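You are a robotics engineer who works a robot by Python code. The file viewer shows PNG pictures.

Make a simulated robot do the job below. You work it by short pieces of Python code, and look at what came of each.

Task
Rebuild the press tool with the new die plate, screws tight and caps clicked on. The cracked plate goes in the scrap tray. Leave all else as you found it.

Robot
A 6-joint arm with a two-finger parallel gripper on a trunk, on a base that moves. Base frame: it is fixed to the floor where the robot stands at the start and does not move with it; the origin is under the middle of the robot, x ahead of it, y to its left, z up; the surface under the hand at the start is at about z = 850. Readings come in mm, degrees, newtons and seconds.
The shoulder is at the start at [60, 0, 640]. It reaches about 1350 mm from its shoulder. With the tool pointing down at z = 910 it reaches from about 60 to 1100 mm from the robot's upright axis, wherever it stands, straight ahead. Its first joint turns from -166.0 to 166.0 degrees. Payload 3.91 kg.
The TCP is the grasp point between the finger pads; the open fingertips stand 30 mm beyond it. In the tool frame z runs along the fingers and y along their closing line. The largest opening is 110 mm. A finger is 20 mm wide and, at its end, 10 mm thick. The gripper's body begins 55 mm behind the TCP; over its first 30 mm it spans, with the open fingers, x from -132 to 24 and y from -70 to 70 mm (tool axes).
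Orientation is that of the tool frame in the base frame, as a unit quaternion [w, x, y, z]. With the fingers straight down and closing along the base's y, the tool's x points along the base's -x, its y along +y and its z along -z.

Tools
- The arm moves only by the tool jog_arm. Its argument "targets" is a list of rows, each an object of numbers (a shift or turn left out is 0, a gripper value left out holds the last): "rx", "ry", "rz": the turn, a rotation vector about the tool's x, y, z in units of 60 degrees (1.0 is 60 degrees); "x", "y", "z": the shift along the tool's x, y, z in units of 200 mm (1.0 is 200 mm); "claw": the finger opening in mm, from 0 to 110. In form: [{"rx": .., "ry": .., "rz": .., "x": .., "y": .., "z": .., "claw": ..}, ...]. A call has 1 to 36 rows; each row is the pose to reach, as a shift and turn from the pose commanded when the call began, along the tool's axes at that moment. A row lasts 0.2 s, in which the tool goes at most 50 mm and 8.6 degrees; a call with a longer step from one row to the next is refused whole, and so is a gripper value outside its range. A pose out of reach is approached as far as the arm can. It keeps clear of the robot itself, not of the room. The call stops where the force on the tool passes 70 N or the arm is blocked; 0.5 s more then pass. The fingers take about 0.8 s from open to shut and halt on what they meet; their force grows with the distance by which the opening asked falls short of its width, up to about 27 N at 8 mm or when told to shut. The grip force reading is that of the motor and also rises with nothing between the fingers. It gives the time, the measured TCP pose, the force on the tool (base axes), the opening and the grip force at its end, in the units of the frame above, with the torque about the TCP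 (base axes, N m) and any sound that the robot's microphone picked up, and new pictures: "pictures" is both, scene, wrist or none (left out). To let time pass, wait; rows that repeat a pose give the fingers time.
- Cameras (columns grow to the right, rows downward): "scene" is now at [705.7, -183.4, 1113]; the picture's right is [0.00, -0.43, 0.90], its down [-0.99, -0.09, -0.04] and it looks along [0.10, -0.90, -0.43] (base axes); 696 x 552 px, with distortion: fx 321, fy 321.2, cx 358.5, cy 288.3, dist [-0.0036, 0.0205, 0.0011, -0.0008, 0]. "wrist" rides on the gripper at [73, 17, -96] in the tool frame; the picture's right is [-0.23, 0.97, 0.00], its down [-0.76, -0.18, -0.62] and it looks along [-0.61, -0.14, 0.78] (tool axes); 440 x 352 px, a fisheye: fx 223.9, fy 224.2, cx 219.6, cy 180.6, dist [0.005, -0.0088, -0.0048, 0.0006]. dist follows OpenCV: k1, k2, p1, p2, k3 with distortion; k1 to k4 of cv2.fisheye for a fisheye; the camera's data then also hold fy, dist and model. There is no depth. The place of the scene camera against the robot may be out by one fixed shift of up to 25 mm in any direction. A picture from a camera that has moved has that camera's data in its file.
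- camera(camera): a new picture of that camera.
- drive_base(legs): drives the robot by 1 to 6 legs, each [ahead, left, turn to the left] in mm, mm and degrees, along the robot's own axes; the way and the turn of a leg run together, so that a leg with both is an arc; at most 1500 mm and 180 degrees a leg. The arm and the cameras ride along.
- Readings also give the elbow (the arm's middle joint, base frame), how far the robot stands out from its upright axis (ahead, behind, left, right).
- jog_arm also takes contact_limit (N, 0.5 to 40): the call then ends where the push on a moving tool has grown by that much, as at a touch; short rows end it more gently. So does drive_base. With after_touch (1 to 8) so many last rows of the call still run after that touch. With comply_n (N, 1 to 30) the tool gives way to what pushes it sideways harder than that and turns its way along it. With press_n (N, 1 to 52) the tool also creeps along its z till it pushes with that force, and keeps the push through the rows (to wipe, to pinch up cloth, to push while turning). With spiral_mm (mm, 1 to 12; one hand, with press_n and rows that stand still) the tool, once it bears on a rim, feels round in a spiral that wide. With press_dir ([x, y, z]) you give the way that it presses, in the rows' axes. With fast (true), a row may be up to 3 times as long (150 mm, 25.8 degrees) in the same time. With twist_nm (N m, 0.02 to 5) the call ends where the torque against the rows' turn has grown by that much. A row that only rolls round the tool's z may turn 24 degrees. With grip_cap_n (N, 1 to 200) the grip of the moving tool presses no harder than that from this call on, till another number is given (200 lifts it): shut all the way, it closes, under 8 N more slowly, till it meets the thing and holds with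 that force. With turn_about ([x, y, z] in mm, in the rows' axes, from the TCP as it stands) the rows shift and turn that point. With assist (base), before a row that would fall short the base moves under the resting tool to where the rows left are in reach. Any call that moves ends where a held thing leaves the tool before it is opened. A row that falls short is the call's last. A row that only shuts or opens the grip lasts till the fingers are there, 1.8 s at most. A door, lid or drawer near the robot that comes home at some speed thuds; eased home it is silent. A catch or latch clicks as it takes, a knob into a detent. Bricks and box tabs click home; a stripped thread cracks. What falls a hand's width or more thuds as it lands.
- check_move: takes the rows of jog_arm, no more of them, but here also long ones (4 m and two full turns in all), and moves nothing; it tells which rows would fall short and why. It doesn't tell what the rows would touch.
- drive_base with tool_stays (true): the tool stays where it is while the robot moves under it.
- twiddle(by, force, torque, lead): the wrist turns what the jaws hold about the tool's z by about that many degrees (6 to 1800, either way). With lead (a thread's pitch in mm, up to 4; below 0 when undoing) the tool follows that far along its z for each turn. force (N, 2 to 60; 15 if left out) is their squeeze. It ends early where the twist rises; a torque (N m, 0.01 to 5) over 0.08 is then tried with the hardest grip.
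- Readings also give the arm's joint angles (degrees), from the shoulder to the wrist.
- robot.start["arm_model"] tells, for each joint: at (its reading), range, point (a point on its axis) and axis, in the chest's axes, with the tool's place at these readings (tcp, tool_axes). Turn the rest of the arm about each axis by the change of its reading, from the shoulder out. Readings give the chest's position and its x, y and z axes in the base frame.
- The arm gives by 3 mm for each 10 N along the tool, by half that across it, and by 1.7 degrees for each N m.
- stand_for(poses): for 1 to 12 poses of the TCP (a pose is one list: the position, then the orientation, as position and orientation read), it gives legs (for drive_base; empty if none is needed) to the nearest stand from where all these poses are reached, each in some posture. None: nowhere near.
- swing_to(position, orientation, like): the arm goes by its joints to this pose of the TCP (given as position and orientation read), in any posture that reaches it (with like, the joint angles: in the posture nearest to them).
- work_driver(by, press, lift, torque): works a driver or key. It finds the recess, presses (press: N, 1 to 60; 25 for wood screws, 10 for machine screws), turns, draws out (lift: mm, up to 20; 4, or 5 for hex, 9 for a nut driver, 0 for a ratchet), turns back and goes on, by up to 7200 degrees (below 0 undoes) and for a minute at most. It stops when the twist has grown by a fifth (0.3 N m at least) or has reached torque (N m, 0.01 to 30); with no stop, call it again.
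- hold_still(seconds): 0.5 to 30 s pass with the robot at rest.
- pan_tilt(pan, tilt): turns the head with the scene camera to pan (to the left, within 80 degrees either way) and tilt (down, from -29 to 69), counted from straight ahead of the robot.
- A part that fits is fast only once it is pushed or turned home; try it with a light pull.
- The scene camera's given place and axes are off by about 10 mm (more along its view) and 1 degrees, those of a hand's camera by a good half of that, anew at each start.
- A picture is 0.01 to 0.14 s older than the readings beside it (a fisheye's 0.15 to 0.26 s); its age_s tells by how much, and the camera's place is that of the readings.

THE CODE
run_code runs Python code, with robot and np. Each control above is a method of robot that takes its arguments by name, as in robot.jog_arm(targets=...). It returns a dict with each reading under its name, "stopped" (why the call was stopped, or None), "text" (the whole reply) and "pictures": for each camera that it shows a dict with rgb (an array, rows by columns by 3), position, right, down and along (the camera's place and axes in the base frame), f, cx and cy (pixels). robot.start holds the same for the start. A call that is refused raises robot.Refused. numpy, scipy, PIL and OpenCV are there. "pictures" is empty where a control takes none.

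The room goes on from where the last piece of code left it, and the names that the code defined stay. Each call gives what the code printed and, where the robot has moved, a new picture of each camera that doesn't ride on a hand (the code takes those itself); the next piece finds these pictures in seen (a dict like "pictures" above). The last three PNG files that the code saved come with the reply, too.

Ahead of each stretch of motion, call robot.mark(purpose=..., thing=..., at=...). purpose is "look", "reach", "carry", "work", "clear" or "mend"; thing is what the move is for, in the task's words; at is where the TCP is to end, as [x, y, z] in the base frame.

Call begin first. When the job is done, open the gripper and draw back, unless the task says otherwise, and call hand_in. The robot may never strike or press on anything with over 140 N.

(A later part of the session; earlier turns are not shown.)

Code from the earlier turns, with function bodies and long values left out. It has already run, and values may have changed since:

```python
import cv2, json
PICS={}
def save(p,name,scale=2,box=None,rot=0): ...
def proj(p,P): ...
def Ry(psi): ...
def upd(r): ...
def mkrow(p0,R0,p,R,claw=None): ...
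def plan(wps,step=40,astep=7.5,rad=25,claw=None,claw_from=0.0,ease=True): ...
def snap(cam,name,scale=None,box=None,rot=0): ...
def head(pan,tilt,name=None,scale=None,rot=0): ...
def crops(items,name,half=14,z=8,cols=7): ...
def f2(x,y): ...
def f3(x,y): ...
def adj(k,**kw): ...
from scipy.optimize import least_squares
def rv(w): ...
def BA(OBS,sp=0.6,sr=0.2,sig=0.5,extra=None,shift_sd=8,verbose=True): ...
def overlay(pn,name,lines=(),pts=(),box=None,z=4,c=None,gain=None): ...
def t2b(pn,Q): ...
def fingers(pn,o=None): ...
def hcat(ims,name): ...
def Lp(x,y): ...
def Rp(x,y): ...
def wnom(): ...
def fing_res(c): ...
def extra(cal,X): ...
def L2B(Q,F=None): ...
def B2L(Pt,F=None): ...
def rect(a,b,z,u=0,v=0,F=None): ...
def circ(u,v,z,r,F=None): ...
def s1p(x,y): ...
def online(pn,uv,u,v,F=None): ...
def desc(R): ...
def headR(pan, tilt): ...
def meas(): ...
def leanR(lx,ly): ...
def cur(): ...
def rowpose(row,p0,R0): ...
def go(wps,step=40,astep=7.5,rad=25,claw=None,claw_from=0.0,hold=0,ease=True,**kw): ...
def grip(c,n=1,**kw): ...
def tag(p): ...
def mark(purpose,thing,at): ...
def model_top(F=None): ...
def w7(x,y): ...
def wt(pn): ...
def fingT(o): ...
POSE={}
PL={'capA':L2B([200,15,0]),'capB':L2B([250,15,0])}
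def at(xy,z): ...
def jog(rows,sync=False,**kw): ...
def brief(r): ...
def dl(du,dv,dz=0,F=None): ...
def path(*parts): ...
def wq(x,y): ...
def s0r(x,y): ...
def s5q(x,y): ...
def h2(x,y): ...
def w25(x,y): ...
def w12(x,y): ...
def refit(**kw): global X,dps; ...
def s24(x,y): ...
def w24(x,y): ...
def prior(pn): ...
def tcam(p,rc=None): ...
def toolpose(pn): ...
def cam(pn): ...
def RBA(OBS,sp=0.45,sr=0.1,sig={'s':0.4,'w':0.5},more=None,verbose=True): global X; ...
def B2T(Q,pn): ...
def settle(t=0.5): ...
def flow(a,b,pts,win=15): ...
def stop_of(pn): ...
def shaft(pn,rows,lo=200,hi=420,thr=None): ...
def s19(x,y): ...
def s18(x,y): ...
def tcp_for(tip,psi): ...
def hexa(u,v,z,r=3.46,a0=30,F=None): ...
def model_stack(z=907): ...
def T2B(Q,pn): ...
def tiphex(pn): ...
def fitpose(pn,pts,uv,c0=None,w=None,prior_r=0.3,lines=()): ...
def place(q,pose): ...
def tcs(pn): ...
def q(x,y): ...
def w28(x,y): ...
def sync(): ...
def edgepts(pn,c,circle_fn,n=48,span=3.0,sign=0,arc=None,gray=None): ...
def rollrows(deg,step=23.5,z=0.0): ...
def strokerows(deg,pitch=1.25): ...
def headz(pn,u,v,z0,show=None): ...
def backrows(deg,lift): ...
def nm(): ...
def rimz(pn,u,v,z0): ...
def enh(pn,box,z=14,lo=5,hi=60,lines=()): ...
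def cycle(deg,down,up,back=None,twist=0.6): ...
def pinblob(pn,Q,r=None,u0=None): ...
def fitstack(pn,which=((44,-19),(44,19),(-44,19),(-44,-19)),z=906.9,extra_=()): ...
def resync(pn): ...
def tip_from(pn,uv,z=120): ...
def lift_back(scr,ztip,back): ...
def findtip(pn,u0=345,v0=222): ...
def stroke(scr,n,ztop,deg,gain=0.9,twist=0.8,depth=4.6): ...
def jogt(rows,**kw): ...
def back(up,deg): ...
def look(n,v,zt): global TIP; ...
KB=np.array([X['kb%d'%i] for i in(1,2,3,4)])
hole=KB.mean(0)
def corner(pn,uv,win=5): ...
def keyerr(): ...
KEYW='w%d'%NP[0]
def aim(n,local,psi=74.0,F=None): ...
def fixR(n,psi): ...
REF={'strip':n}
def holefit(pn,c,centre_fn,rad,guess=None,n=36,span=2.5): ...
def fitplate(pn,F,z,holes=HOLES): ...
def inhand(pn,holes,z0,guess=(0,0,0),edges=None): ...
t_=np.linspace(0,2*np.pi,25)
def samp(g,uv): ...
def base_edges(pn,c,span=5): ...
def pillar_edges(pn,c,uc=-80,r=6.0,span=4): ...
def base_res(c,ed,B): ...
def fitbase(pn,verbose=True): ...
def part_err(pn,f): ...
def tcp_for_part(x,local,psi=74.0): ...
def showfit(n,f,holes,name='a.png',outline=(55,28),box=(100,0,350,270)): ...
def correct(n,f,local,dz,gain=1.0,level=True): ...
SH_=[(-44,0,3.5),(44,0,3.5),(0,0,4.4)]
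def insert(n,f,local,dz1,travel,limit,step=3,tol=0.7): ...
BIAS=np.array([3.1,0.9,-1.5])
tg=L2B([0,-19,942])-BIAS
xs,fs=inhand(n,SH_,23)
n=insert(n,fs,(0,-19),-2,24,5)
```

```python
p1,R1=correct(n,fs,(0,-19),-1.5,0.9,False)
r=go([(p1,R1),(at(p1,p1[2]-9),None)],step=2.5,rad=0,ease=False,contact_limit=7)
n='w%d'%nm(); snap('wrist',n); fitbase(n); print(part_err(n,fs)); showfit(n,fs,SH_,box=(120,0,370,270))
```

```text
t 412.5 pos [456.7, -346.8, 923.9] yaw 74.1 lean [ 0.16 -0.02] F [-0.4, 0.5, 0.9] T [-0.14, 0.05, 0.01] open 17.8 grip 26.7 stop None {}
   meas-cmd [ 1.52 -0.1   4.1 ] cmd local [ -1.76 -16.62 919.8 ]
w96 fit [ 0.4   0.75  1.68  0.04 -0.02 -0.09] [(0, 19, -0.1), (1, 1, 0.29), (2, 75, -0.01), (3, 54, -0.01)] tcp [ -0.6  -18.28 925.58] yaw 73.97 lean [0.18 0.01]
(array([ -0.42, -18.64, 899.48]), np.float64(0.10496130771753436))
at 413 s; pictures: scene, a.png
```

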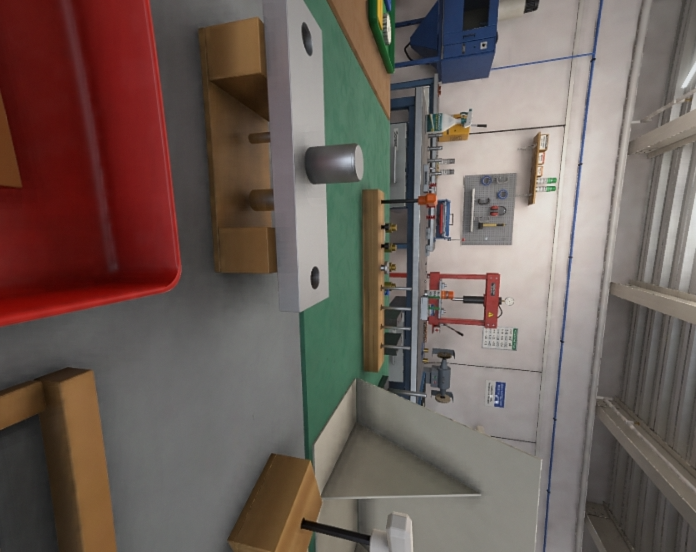

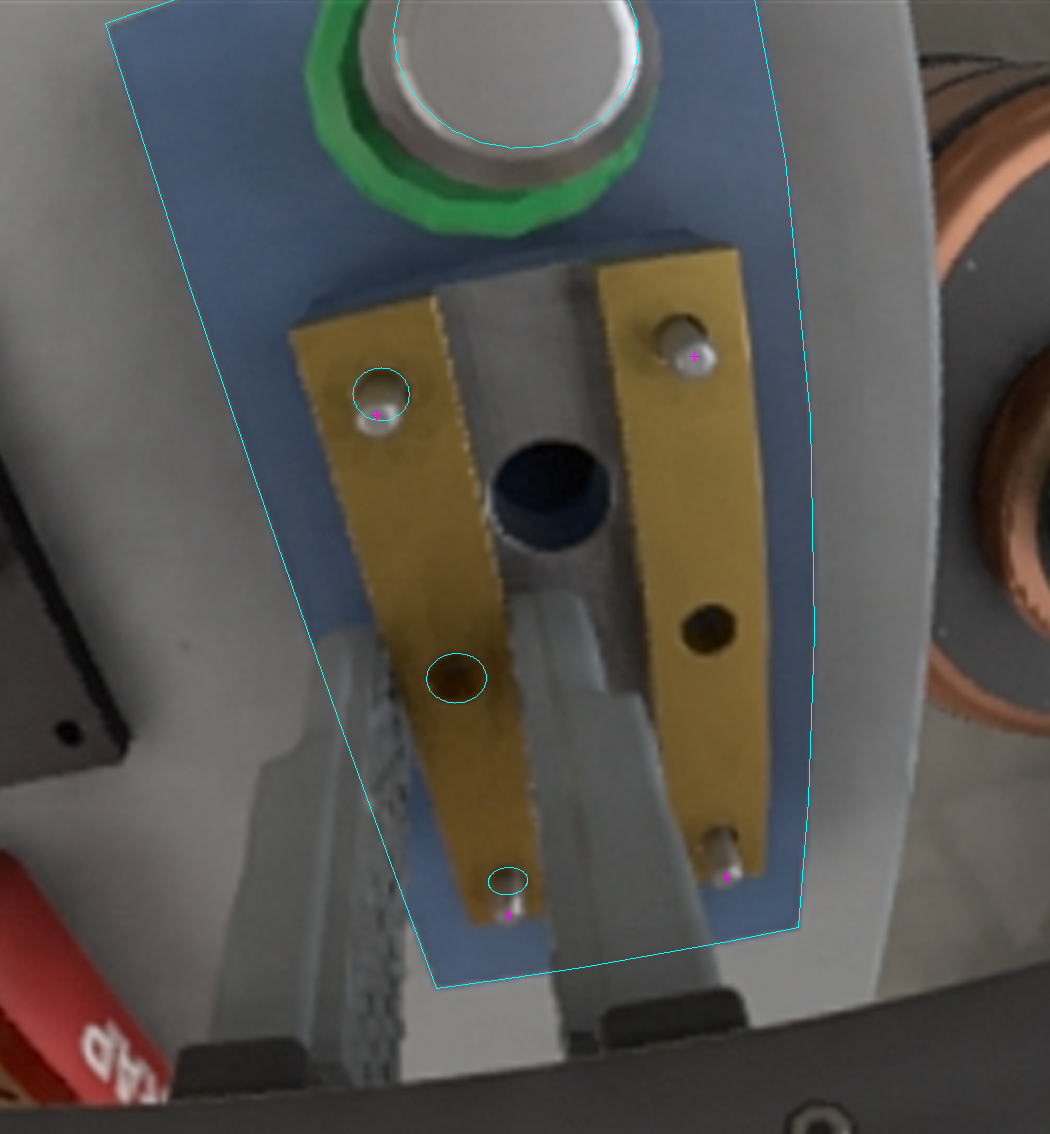

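```python
mark('clear','guide strip',at(cur()[0],950))
jog([dict(z=-2/200,claw=26),dict(z=-3/200,claw=26)])
n0='w%d'%nm(); snap('wrist',n0)
mark('reach','stripper plate',PL['strip'])
go([(at(cur()[0],952),74),(at(PL['strip'],952),74),(at(PL['strip'],908),74)],rad=22,step=30,claw=78,claw_from=0.2,hold=4)
n='w%d'%nm(); snap('wrist',n)
STH=[(-44,-19,3.5),(-44,19,3.5),(44,-19,3.5),(44,19,3.5),(-22,0,9.0),(22,0,4.2)]
xp,fp=inhand(n,STH,50)
a=overlay(n,None,[fp(a+r_*np.cos(t_),b+r_*np.sin(t_)) for a,b,r_ in STH],box=(130,30,330,270),z=4,gain=0.7,c=tcam(n))
hcat([overlay(n0,None,box=(160,30,350,270),z=4,gain=0.8),a],'a.png')
```

```text
t 413.4 pos [458.1, -345.8, 925.8] yaw 74.1 lean [ 0.07 -0.09] F [-0.6, 0.1, 0.0] T [0.0, 0.0, 0.01] open 26.1 grip 0.0 stop None {}
   meas-cmd [2.92 0.9  3.  ] cmd local [ -1.76 -16.62 922.8 ]
t 415.7 pos [554.7, -400.3, 909.6] yaw 73.6 lean [0.09 0.07] F [-0.6, -0.3, 0.2] T [0.03, 0.0, -0.03] open 77.8 grip 0.0 stop None {'mean force': [-0.04, 0.27, -0.29]}
   meas-cmd [ 1.74 -1.38  1.6 ] cmd local [ -25. -125.  908.]
in hand [-2.22 -0.22 52.23 -0.28 -0.02  0.12] res [ 0.3 -0.2 -0.  -0.1 -0.1  0.1  0.1 -0.1 -2.   0.5  0.1  0.1]
at 416 s; pictures: scene, a.png
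```

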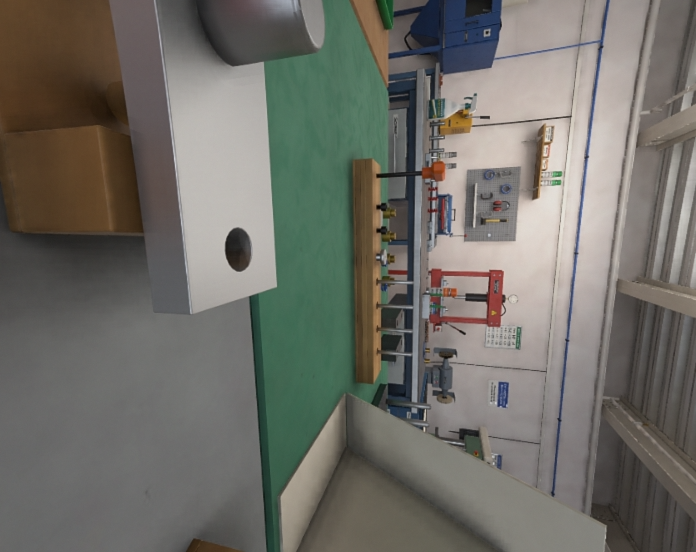

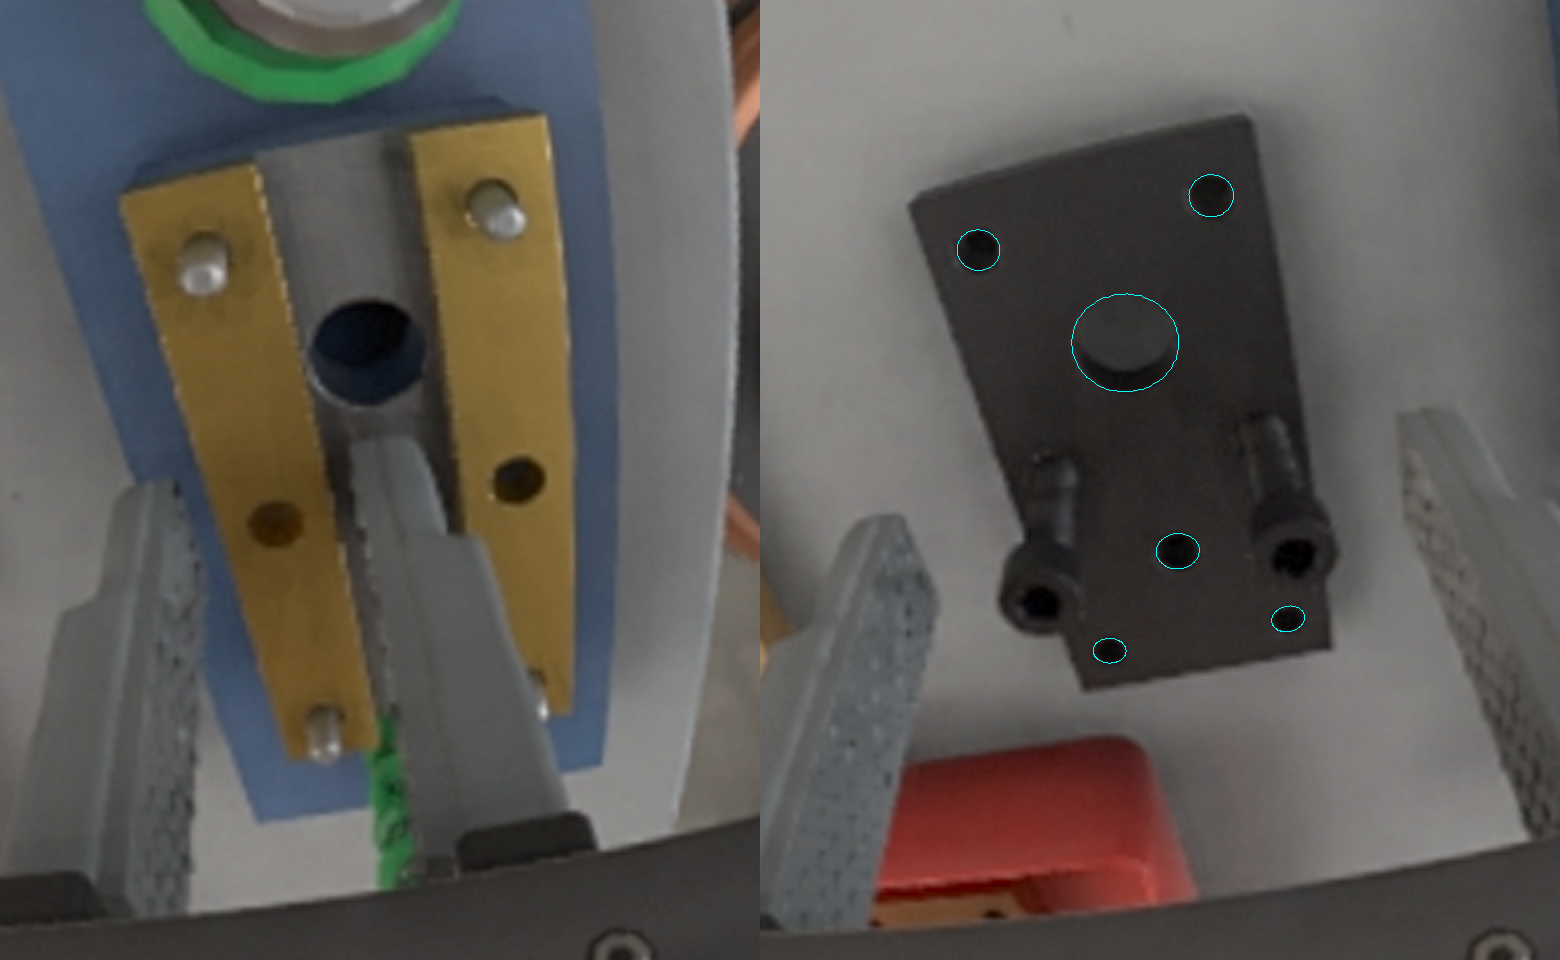

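```python
go([(cur()[0]+dl(1.8,0,-28.6),None)],step=9,hold=1)
grip(0,n=3)
mark('carry','stripper plate',L2B([0,0,930]))
go([(cur()[0]+[0,0,45],None)],step=6,ease=False,hold=3)
n='w%d'%nm(); snap('wrist',n)
xp,fp=inhand(n,STH,23)
overlay(n,'a.png',[fp(a+r_*np.cos(t_),b+r_*np.sin(t_)) for a,b,r_ in STH]+[fp(6.5*np.cos(t_),b+6.5*np.sin(t_),-8) for b in(19,-19)],box=(130,30,330,270),z=4.5,gain=0.6,c=tcam(n))
```

```text
t 417.3 pos [555.6, -396.6, 881.8] yaw 73.6 lean [0.09 0.07] F [-0.2, 0.4, -0.3] T [0.02, -0.01, -0.04] open 77.8 grip 0.1 stop None {}
   meas-cmd [2.14 0.59 2.4 ] cmd local [ -23.2 -125.   879.4]
t 418.9 pos [555.8, -396.6, 881.4] yaw 73.6 lean [0.02 0.16] F [-1.1, -0.7, 0.5] T [-0.13, -0.04, -0.02] open 55.9 grip 26.3 stop None {'mean force': [-0.36, -0.18, 0.12]}
   meas-cmd [2.34 0.59 2.  ] cmd local [ -23.2 -125.   879.4]
t 421.2 pos [555.7, -397.6, 926.4] yaw 73.6 lean [0.02 0.16] F [-0.1, -0.7, -4.8] T [-0.04, -0.01, -0.02] open 55.9 grip 26.9 stop None {'mean force': [-0.03, 0.18, -4.33]}
   meas-cmd [ 2.24 -0.41  2.  ] cmd local [ -23.2 -125.   924.4]
in hand [ 0.07  0.36 18.97  0.67  0.03  5.65] res [ 4.6  2.7 -0.1 -0.3 -0.1 -0.3 -0.1  0.3 -0.3 -1.3  0.5  1.7]
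at 421 s; pictures: scene, a.png
```

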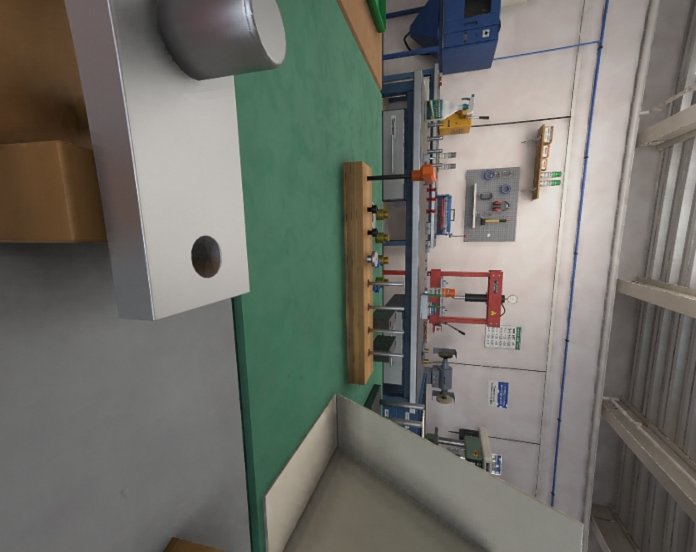

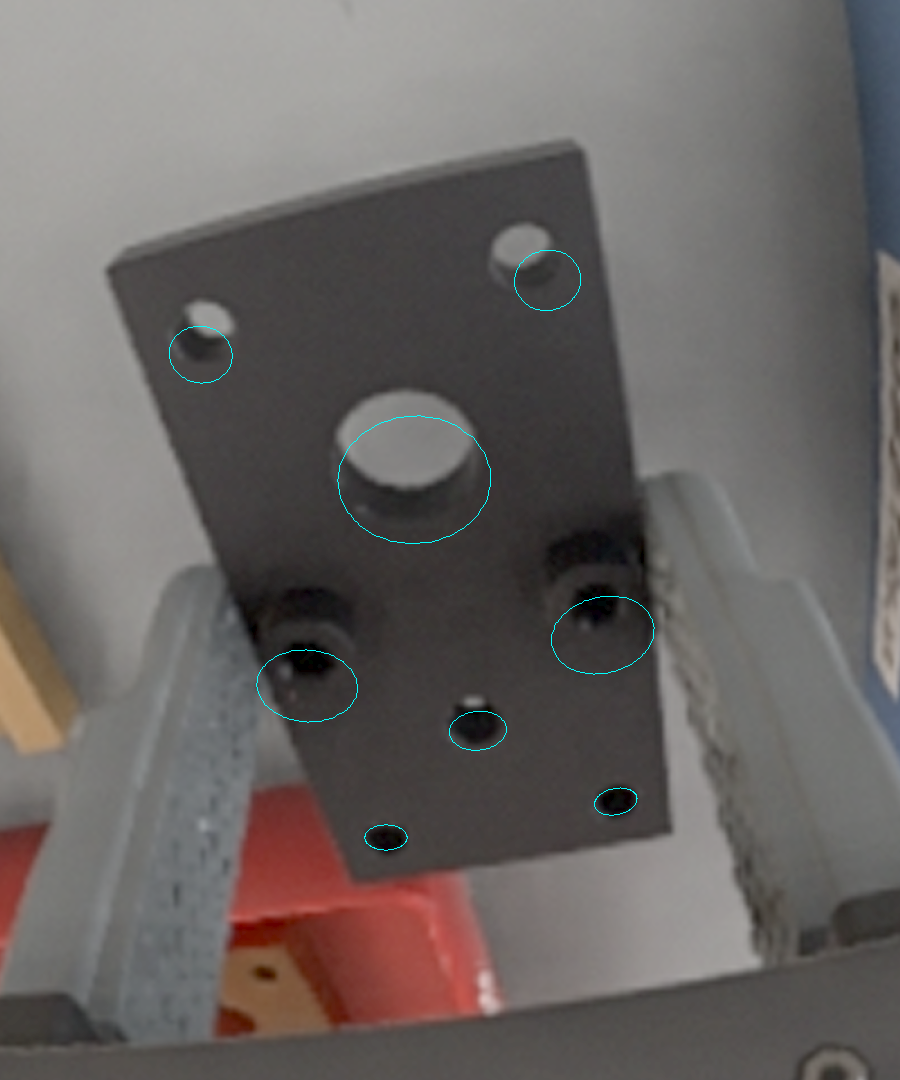

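```python
def inhand_edges(pn,z0,half=(55,28),guess=(0,0,0)):
    c=tcam(pn); g=cv2.GaussianBlur(cv2.cvtColor(PICS[pn]['rgb'],cv2.COLOR_RGB2GRAY).astype(np.float32),(0,0),0.5)
    def mk(x):
        R=rv([x[4],x[5],x[3]]); return lambda u,v,w=0:np.c_[-np.atleast_1d(u),np.atleast_1d(v),np.zeros(len(np.atleast_1d(u)))+w]@R.T+[x[0],x[1],x[2]]
    a,b=half; S=[]
    for u in list(np.arange(-52,-17,3.))+list(np.arange(26,53,3.)):
        for sg in(1,-1): S.append((u,sg*b,0,0,sg))
    for v in np.arange(-b+3,b-2,3.): S+= [(a,v,0,1,0),(-a,v,8,-1,0)]
    S=np.array(S); x=np.array([guess[0],guess[1],z0,guess[2],0,0.])
    for span in(4,2):
        f0=mk(x); uv=proj(c,f0(S[:,0],S[:,1],S[:,2])); tn=proj(c,f0(S[:,0]+S[:,4],S[:,1]+S[:,3],S[:,2]))-uv; nr=np.c_[tn[:,1],-tn[:,0]]; nr/=np.linalg.norm(nr,axis=1)[:,None]
        s_=np.arange(-span-.6,span+.61,0.1); V=samp(g,uv[:,None]+s_[None,:,None]*nr[:,None]); D=np.abs(V[:,12:]-V[:,:-12]); k=D.argmax(1); E=uv+s_[k+6][:,None]*nr; w=(D.max(1)>6)*1.0
        so=least_squares(lambda x:np.r_[w*((proj(c,mk(x)(S[:,0],S[:,1],S[:,2]))-E)*nr).sum(1)/0.3,x[4]/0.3,x[5]/1.0],x,loss='soft_l1'); x=so.x
    print(pn,'in hand',x.round(2),'med res %.2f'%np.median(np.abs(so.fun[:-2])*.3),int(w.sum())); return x,mk(x)
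xp,fp=inhand_edges(n,23)
x0_,f0_=inhand_edges('w68',23); print('as first gripped',part_err('w66',f0_))
BIAS=np.array([2.3,0.3,1.2])
tg=tcp_for_part(xp,[0,0,899+40+7])-BIAS; print(tg)
go([(at(cur()[0],985),74),(L2B([0,-60,985])-BIAS,74),(at(tg,985),74),(tg,74)],rad=22,step=20,hold=5)
n='w%d'%nm(); snap('wrist',n); fitbase(n); xp,fp=inhand_edges(n,xp[2]); print(part_err(n,fp)); showfit(n,fp,STH)
```

```text
w99 in hand [ 0.32 -0.45 23.84 -0.32 -0.25 -0.17] med res 0.14 72
w68 in hand [-0.37 -0.55 24.23 -0.27 -0.33 -0.5 ] med res 0.19 76
as first gripped (array([  0.31,  -0.67, 906.36]), np.float64(0.17286668968936603))
[ 437.05 -340.3   968.64]
t 424.5 pos [439.6, -339.5, 971.8] yaw 73.6 lean [0.02 0.16] F [-0.1, 1.0, -5.2] T [0.0, 0.02, 0.0] open 55.9 grip 26.7 stop None {'mean force': [-0.07, 0.28, -5.01]}
   meas-cmd [2.55 0.8  3.16] cmd local [ -0.6    2.57 968.64]
w100 fit [ 0.47  1.11  0.18 -0.01 -0.   -0.04] [(0, 2, 0.16), (1, 10, 0.04), (2, 46, -0.02), (3, 25, 0.01)] tcp [  2.07   0.2  971.98] yaw 73.61 lean [0.03 0.15]
w100 in hand [ 0.32 -0.5  24.07 -0.43 -0.13 -0.48] med res 0.17 76
(array([  1.82,  -0.3 , 947.91]), np.float64(0.04053577376919518))
at 425 s; pictures: scene, a.png
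```

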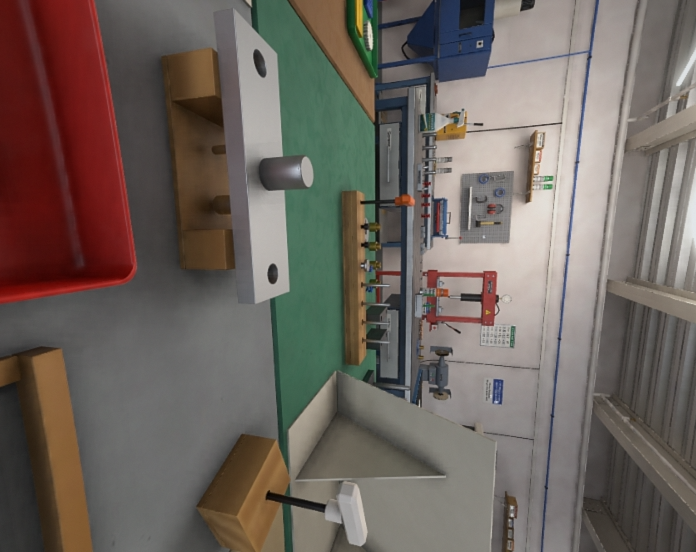

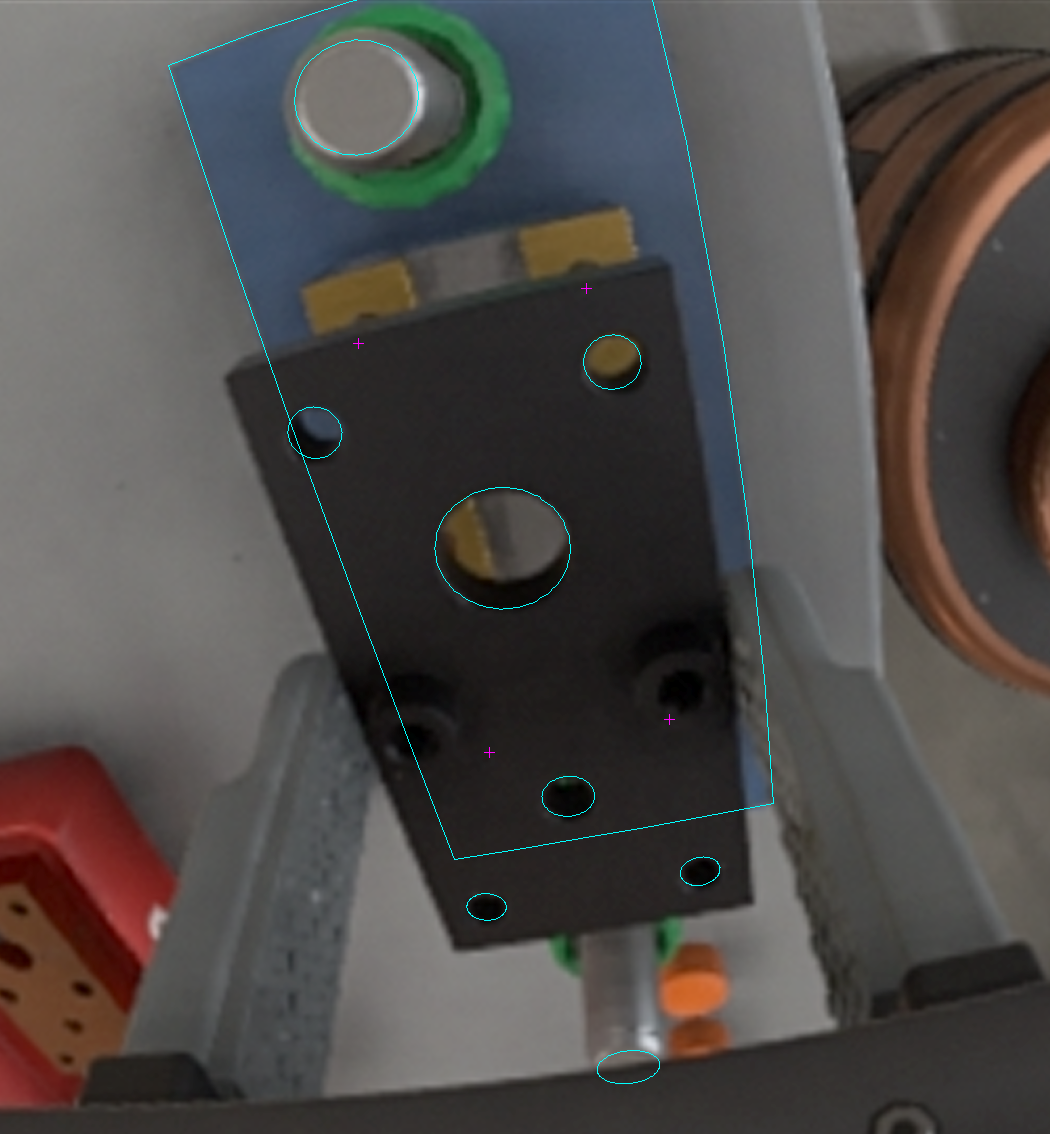

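```python
go([correct(n,fp,(0.2,-0.2),-6,1.0,False)],step=3,ease=False,hold=3)
n='w%d'%nm(); snap('wrist',n); fitbase(n); e,a=part_err(n,fp); print(e,a)
p1,R1=correct(n,fp,(0.2,-0.2),-1.5,0.7,False)
r=go([(p1,R1),(at(p1,cur()[0][2]-(e[2]-917.5)),None)],step=2.5,rad=0,ease=False,contact_limit=5,hold=3)
n='w%d'%nm(); snap('wrist',n); fitbase(n); e,a=part_err(n,fp); print(e,a)
overlay(n,'a.png',[T2B(fp(6.5*np.cos(t_),b+6.5*np.sin(t_),-8),n) for b in(19,-19)],box=(130,30,330,270),z=4.5,gain=0.55)
```

```text
t 425.8 pos [440.0, -339.7, 966.6] yaw 73.6 lean [0.02 0.16] F [0.2, 0.5, -4.4] T [0.0, -0.02, -0.02] open 55.9 grip 27.0 stop None {'mean force': [0.24, 0.07, -4.98]}
   meas-cmd [3.49 2.13 3.96] cmd local [ -2.22   2.67 962.64]
w101 fit [-0.85 -0.83 -0.21  0.04 -0.01  0.18] [(0, 2, -0.11), (1, 12, -0.03), (2, 49, 0.01), (3, 26, -0.03)] tcp [ -0.24   0.49 966.39] yaw 73.83 lean [0.03 0.2 ]
[ -0.47  -0.   942.31] 0.26166231238096505
t 428.6 pos [438.2, -340.0, 940.6] yaw 73.6 lean [0.02 0.16] F [0.5, 0.1, -5.2] T [0.04, 0.01, -0.01] open 55.9 grip 27.1 stop None {'mean force': [-0.16, 0.12, -4.45]}
   meas-cmd [1.42 1.41 2.78] cmd local [ -1.75   2.53 937.82]
w102 fit [ 0.92 -0.8   0.4   0.01 -0.    0.04] [(0, 3, -0.1), (1, 10, 0.02), (2, 40, -0.01), (3, 23, -0.01)] tcp [ -0.51   0.45 941.  ] yaw 73.68 lean [0.03 0.18]
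[ -0.75  -0.04 916.93] 0.1134562421673872
at 429 s; pictures: scene, a.png
```

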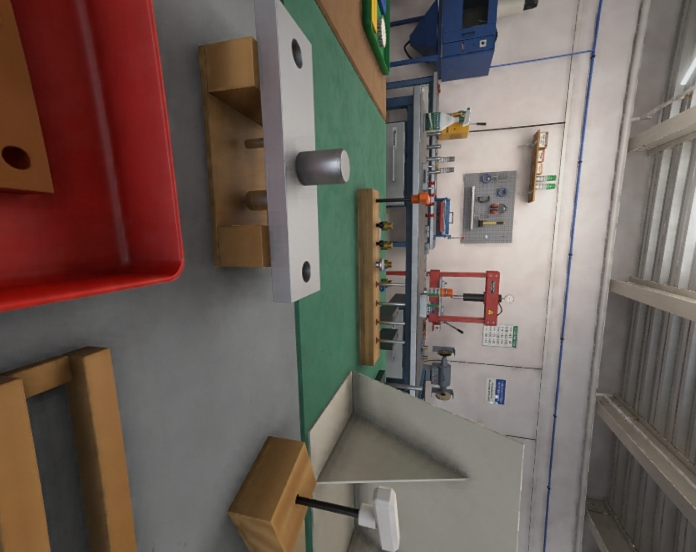

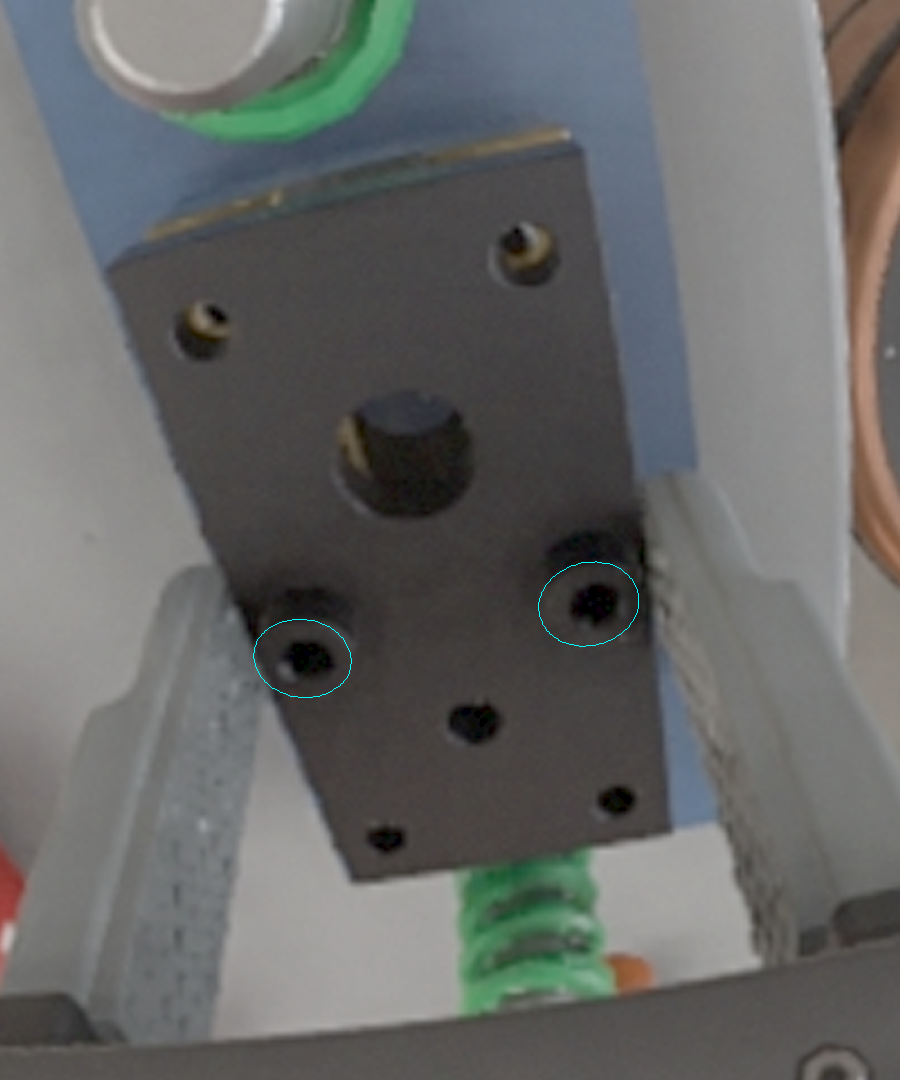

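```python
import inspect
print(cur()); print(meas())
```

```text
(array([ 436.78, -341.41,  937.82]), array([[-0.28, -0.96, -0.  ],
       [-0.96,  0.28,  0.  ],
       [ 0.  ,  0.  , -1.  ]]))
(array([ 438.2, -340. ,  940.6]), array([[-0.28, -0.96,  0.  ],
       [-0.96,  0.28,  0.  ],
       [-0.  ,  0.  , -1.  ]]))
at 429 s; pictures: none, as the robot has not moved
```

```python
print(n, part_err(n,fp))
p1,R1=correct(n,fp,(0.2,-0.2),-1.5,0.7,False)
r=go([(p1,R1),(at(p1,p1[2]-12),None)],step=2.5,rad=0,ease=False,contact_limit=7)
n='w%d'%nm(); snap('wrist',n,2); fitbase(n); print(part_err(n,fp))
s='s%d'%nm(); snap('scene',s,1.5)
```

```text
w102 (array([ -0.75,  -0.04, 916.93]), np.float64(0.1134562421673872))
t 430.6 pos [439.2, -338.4, 929.8] yaw 73.5 lean [-0.07  0.09] F [0.6, -2.5, -5.0] T [-0.01, -0.01, 0.11] open 55.9 grip 27.5 stop stopped in row 6: the force on the tool changed by as much as was asked; the commanded pose now lies on the row's line, as far along as the tool got {}
   meas-cmd [2.13 2.4  0.  ] cmd local [ -1.08   2.42 929.8 ]
w103 fit [ 0.37 -1.05  1.12  0.09 -0.02 -0.05] [(0, 20, -0.19), (1, 5, 0.07), (2, 38, 0.01), (3, 68, -0.0)] tcp [  0.91   0.39 930.92] yaw 73.44 lean [-0.05  0.18]
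(array([  0.65,  -0.07, 906.85]), np.float64(-0.13625460990375513))
at 431 s; pictures: scene, w103.png, s104.png
```

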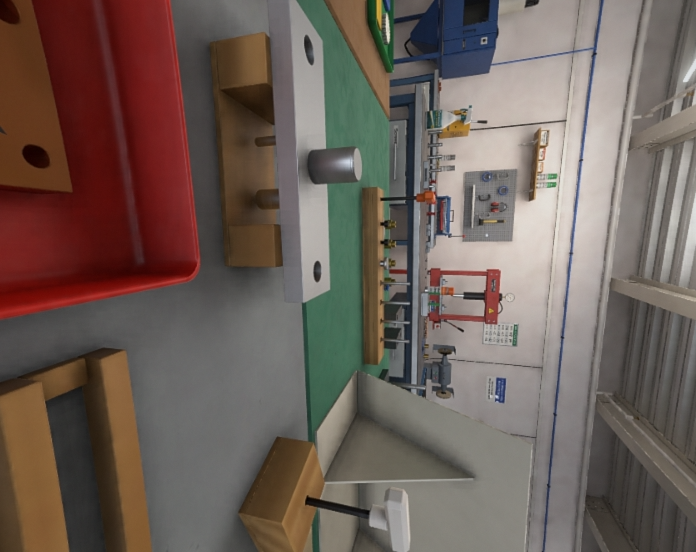

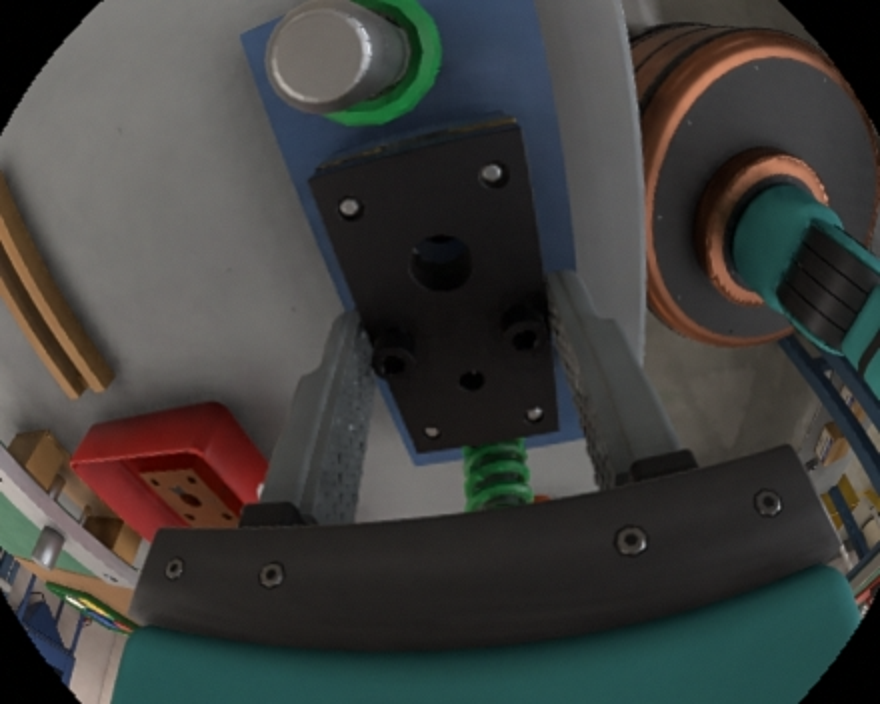

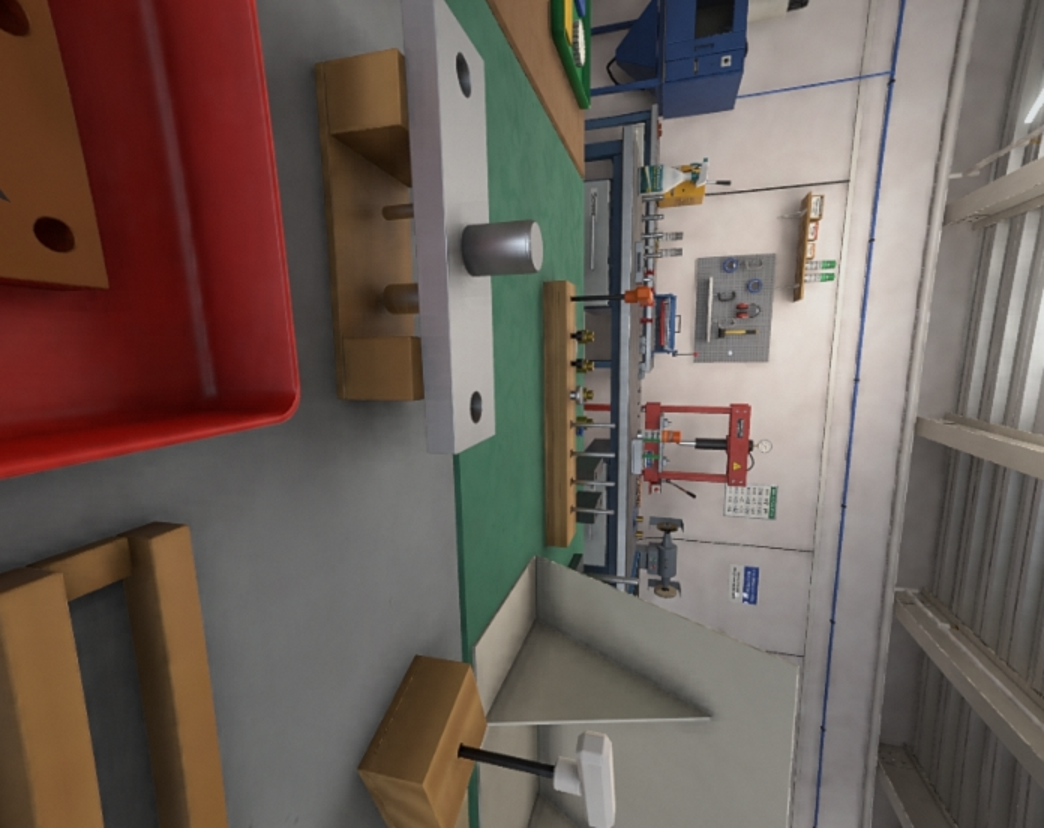

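```python
r=settle(0.6)
print(r['text'][:900])
n='w%d'%nm(); snap('wrist',n); fitbase(n); print(part_err(n,fp))
save(PICS[n],'a.png',4,(130,30,310,250))
print([k for k in PICS][-12:])
print(REF.keys() if hasattr(REF,'keys') else REF)
print(PL)
```

```text
t 431.1 pos [439.1, -338.3, 929.9] yaw 73.6 lean [ 0.23 -0.11] F [2.4, -3.3, -4.4] T [-0.05, -0.06, 0.19] open 55.9 grip 26.7 stop None {'mean force': [0.56, -2.62, -4.89]}
time_s: 431.1
position: [439.1, -338.3, 929.9]
orientation: [0.001, -0.599, 0.801, -0.002]
ft_force: [2.4, -3.3, -4.4]
mean force: [0.56, -2.62, -4.89]
wrist_torque: [-0.05, -0.06, 0.19]
opening: 55.9
grasp_force: 26.7
joint angles: [41.9, -7.8, 0.0, 112.7, 0.1, 74.8, -115.4]
elbow: [35.3, 24.1, 1234.8]
robot x, y, heading: [1.0, 1.9, 0.1]
stands out: [563.0, 305.0, 305.0, 432.0]
chest position: [61.3, -0.4, 638.9]
chest axes: [[1.0, 0.0, -0.0023], [0.0, 1.0, 0.0014], [0.0023, -0.0014, 1.0]]
head pan, tilt: [-75.1, 10.0]
w105 fit [ 0.16 -1.1   1.14  0.08 -0.01 -0.19] [(0, 20, -0.05), (1, 5, 0.08), (2, 38, 0.03), (3, 67, 0.01)] tcp [  0.88   0.7  931.04] yaw 73.39 lean [ 0.23 -0.04]
(array([  0.57,   0.1 , 906.97]), np.float64(-0.18304712314744437))
['w94', 'w95', 'w96', 'w97', 'w98', 'w99', 'w100', 'w101', 'w102', 'w103', 's104', 'w105']
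dict_keys(['strip', 'strip_tbl', 'gR', 'gR_tbl', 'gL', 'gL_tbl', 'die'])
{'capA': array([ 481.36, -144.61,  879.7 ]), 'capB': array([495.14, -96.55, 879.3 ]), 'top': array([ 851.78, -327.26,  916.6 ]), 'strip': array([ 552.96, -398.92,  880.8 ]), 'gR': array([ 590.94, -175.74,  880.9 ]), 'gL': array([ 544.8 , -162.51,  881.4 ]), 'scrap': array([ 687.57, -259.63,    0.  ])}
at 431 s; pictures: scene, a.png
```

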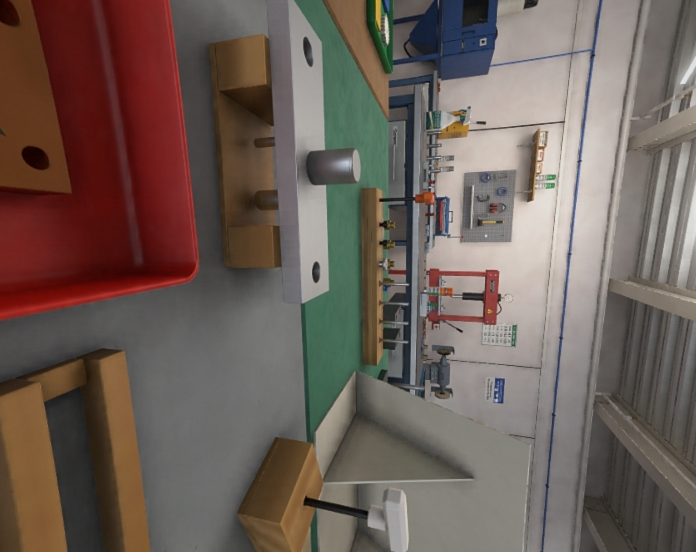

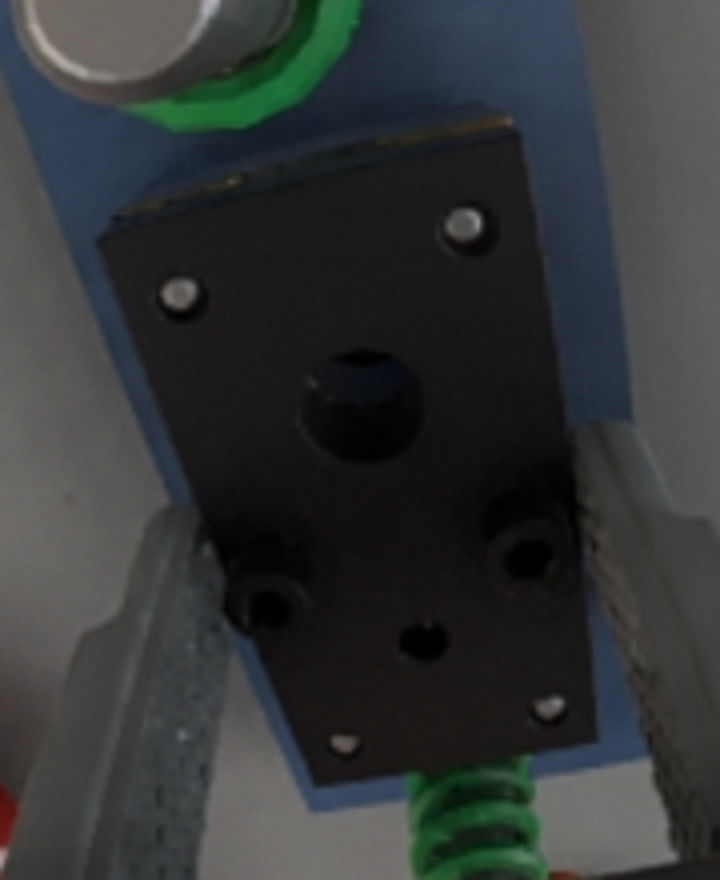

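```python
print(POSE); print(KEYW, hole, KB)
mark('clear','stripper plate',at(cur()[0],1000))
grip(72,3)
n='w%d'%nm(); snap('wrist',n); fitbase(n)
save(PICS[n],'a.png',4,(130,30,310,250))
print([k for k in PICS])
```

```text
{'capA': array([ 463.54, -263.85,  981.16]), 'capB': array([ 419.34, -415.37,  981.2 ]), 'top': array([ 440.8 , -339.45,  960.  ]), 'key': (array([ 768.44, -610.52,  972.  ]), array([[ 0.08, -1.  ,  0.  ],
       [-1.  , -0.08,  0.  ],
       [ 0.  ,  0.  , -1.  ]])), 'key2': (array([ 765.33, -614.25,  972.6 ]), array([[ 0.08, -1.  ,  0.  ],
       [-1.  , -0.08, -0.  ],
       [ 0.  , -0.  , -1.  ]])), 'strip': (array([ 437.69, -341.99,  932.01]), array([[-0.27, -0.96,  0.  ],
       [-0.96,  0.27,  0.  ],
       [-0.  , -0.  , -1.  ]])), 'gR': (array([ 454.57, -347.25,  920.56]), array([[-0.26, -0.96, -0.  ],
       [-0.96,  0.26, -0.  ],
       [ 0.  , -0.  , -1.  ]])), 'gL': (array([ 418.31, -336.89,  922.57]), array([[-0.27, -0.96, -0.  ],
       [-0.96,  0.27, -0.  ],
       [ 0.  ,  0.  , -1.  ]])), 'die': (array([ 437.46, -340.6 ,  906.84]), array([[-0.27, -0.96, -0.  ],
       [-0.96,  0.27, -0.  ],
       [ 0.01,  0.  , -1.  ]]))}
w63 [ 768.13 -611.79  888.21] [[ 800.22 -574.47  887.74]
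 [ 730.58 -579.8   888.09]
 [ 735.83 -649.2   888.52]
 [ 805.9  -643.7   888.49]]
t 432.9 pos [439.1, -338.7, 930.3] yaw 73.6 lean [0. 0.] F [0.3, -0.2, 0.5] T [-0.02, 0.01, 0.0] open 71.6 grip 0.1 stop None {'mean force': [-0.14, -0.39, -0.82]}
   meas-cmd [2.03 2.1  0.5 ] cmd local [ -1.08   2.42 929.8 ]
w106 fit [ 0.5  -0.35  1.12  0.01 -0.01  0.04] [(0, 20, 0.17), (1, 4, -0.12), (2, 75, 0.02), (3, 80, 0.03)] tcp [  1.3    0.47 931.42] yaw 73.62 lean [0.01 0.01]
['s0', 'w0', 's1', 'w1', 's2', 's3', 's4', 'w4', 's5', 's6', 'w7', 's7', 'w8', 'w9', 'w10', 's10', 'w11', 'w12', 's12', 'w13', 'w14', 's14', 'w15', 'w16', 's16', 'w17', 'w18', 's18', 'w19', 's19', 'w20', 's20', 'w21', 'w22', 'w23', 's23', 'w24', 's24', 'w25', 's25', 's26', 'w26', 's27', 's28', 'w28', 's29', 's30', 'w30', 's31', 's32', 's33', 's34', 's36', 's37', 's38', 's39', 's40', 's41', 's42', 's43', 'w43', 's44', 'w44', 's45', 'w45', 's46', 's47', 's48', 's49', 's50', 's51', 's52', 'w52', 's53', 's54', 's55', 's56', 's57', 's58', 's59', 's60', 's61', 's62', 'w63', 'w64', 'w65', 'w66', 'w67', 'w68', 'w69', 'w70', 'w71', 'w72', 'w73', 'w74', 'w75', 'w76', 'w77', 'w78', 'w79', 'w80', 'w81', 'w82', 'w83', 'w84', 'w85', 'w86', 'w87', 'w88', 'w89', 'w90', 'w91', 'w92', 'w93', 'w94', 'w95', 'w96', 'w97', 'w98', 'w99', 'w100', 'w101', 'w102', 'w103', 's104', 'w105', 'w106']
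at 433 s; pictures: scene, a.png
```

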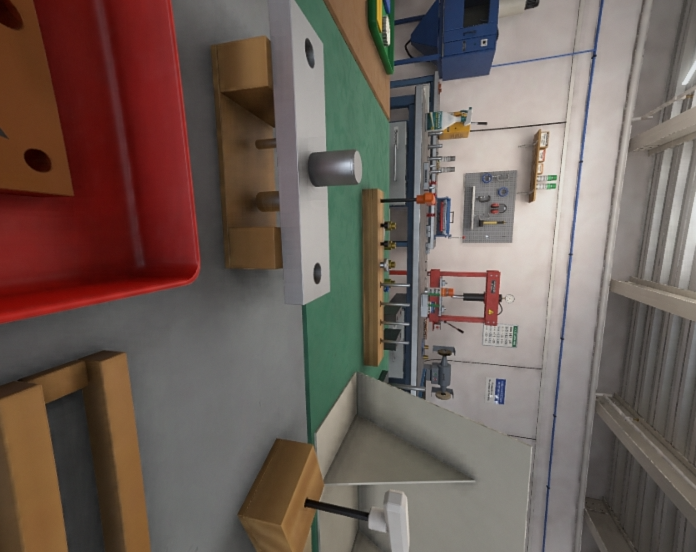

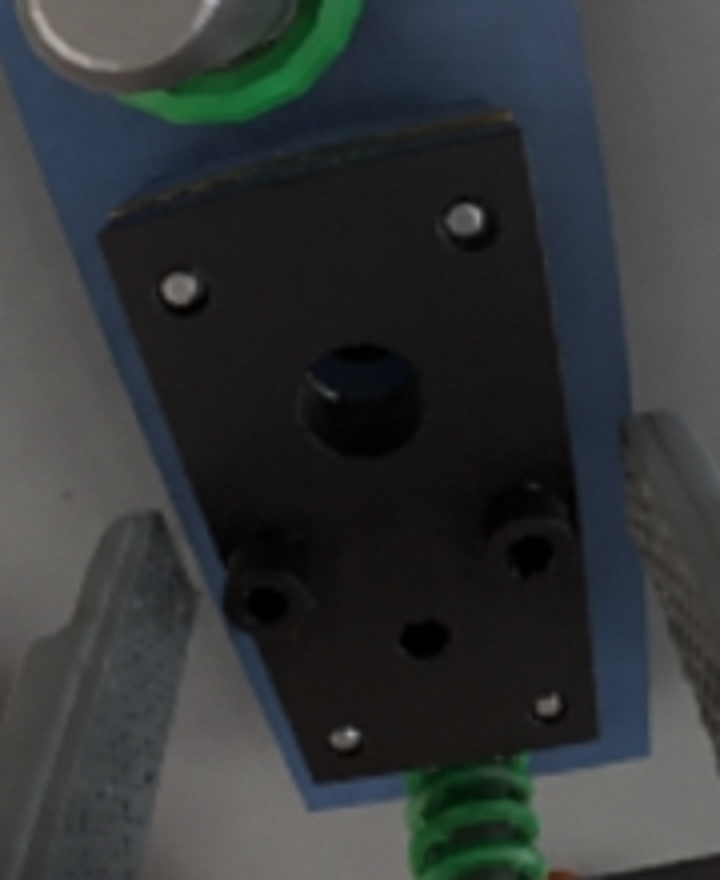

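```python
for k in ['w63','w64','w65','w66','w67']:
    print(k, B2L(toolpose(k)[0]), desc(toolpose(k)[1]))
from PIL import Image
def crop(k,box,z=4,g=0.7):
    a=PICS[k]['rgb'][box[1]:box[3],box[0]:box[2]].astype(np.float32)/255
    return cv2.resize((255*a**g).astype(np.uint8),None,fx=z,fy=z,interpolation=cv2.INTER_CUBIC)
Image.fromarray(np.hstack([crop(k,(130,30,310,250)) for k in ('w65','w106')])).save('a.png')
Image.fromarray(np.hstack([PICS[k]['rgb'] for k in ('w63','w64','w66')])).save('b.png')
```

```text
w63 [-172.07 -388.07  972.7 ] yaw 95.11 lean [-0.01  0.16]
w64 [  2.33  -1.45 954.29] yaw 73.83 lean [-0.16 -0.13]
w65 [ -0.     0.42 928.99] yaw 73.87 lean [ 0.32 -0.11]
w66 [ -0.05  -0.02 930.59] yaw 73.90 lean [ 0.24 -0.09]
w67 [ -0.19  -0.67 946.32] yaw 73.88 lean [0.09 0.06]
at 433 s; pictures: a.png, b.png
```

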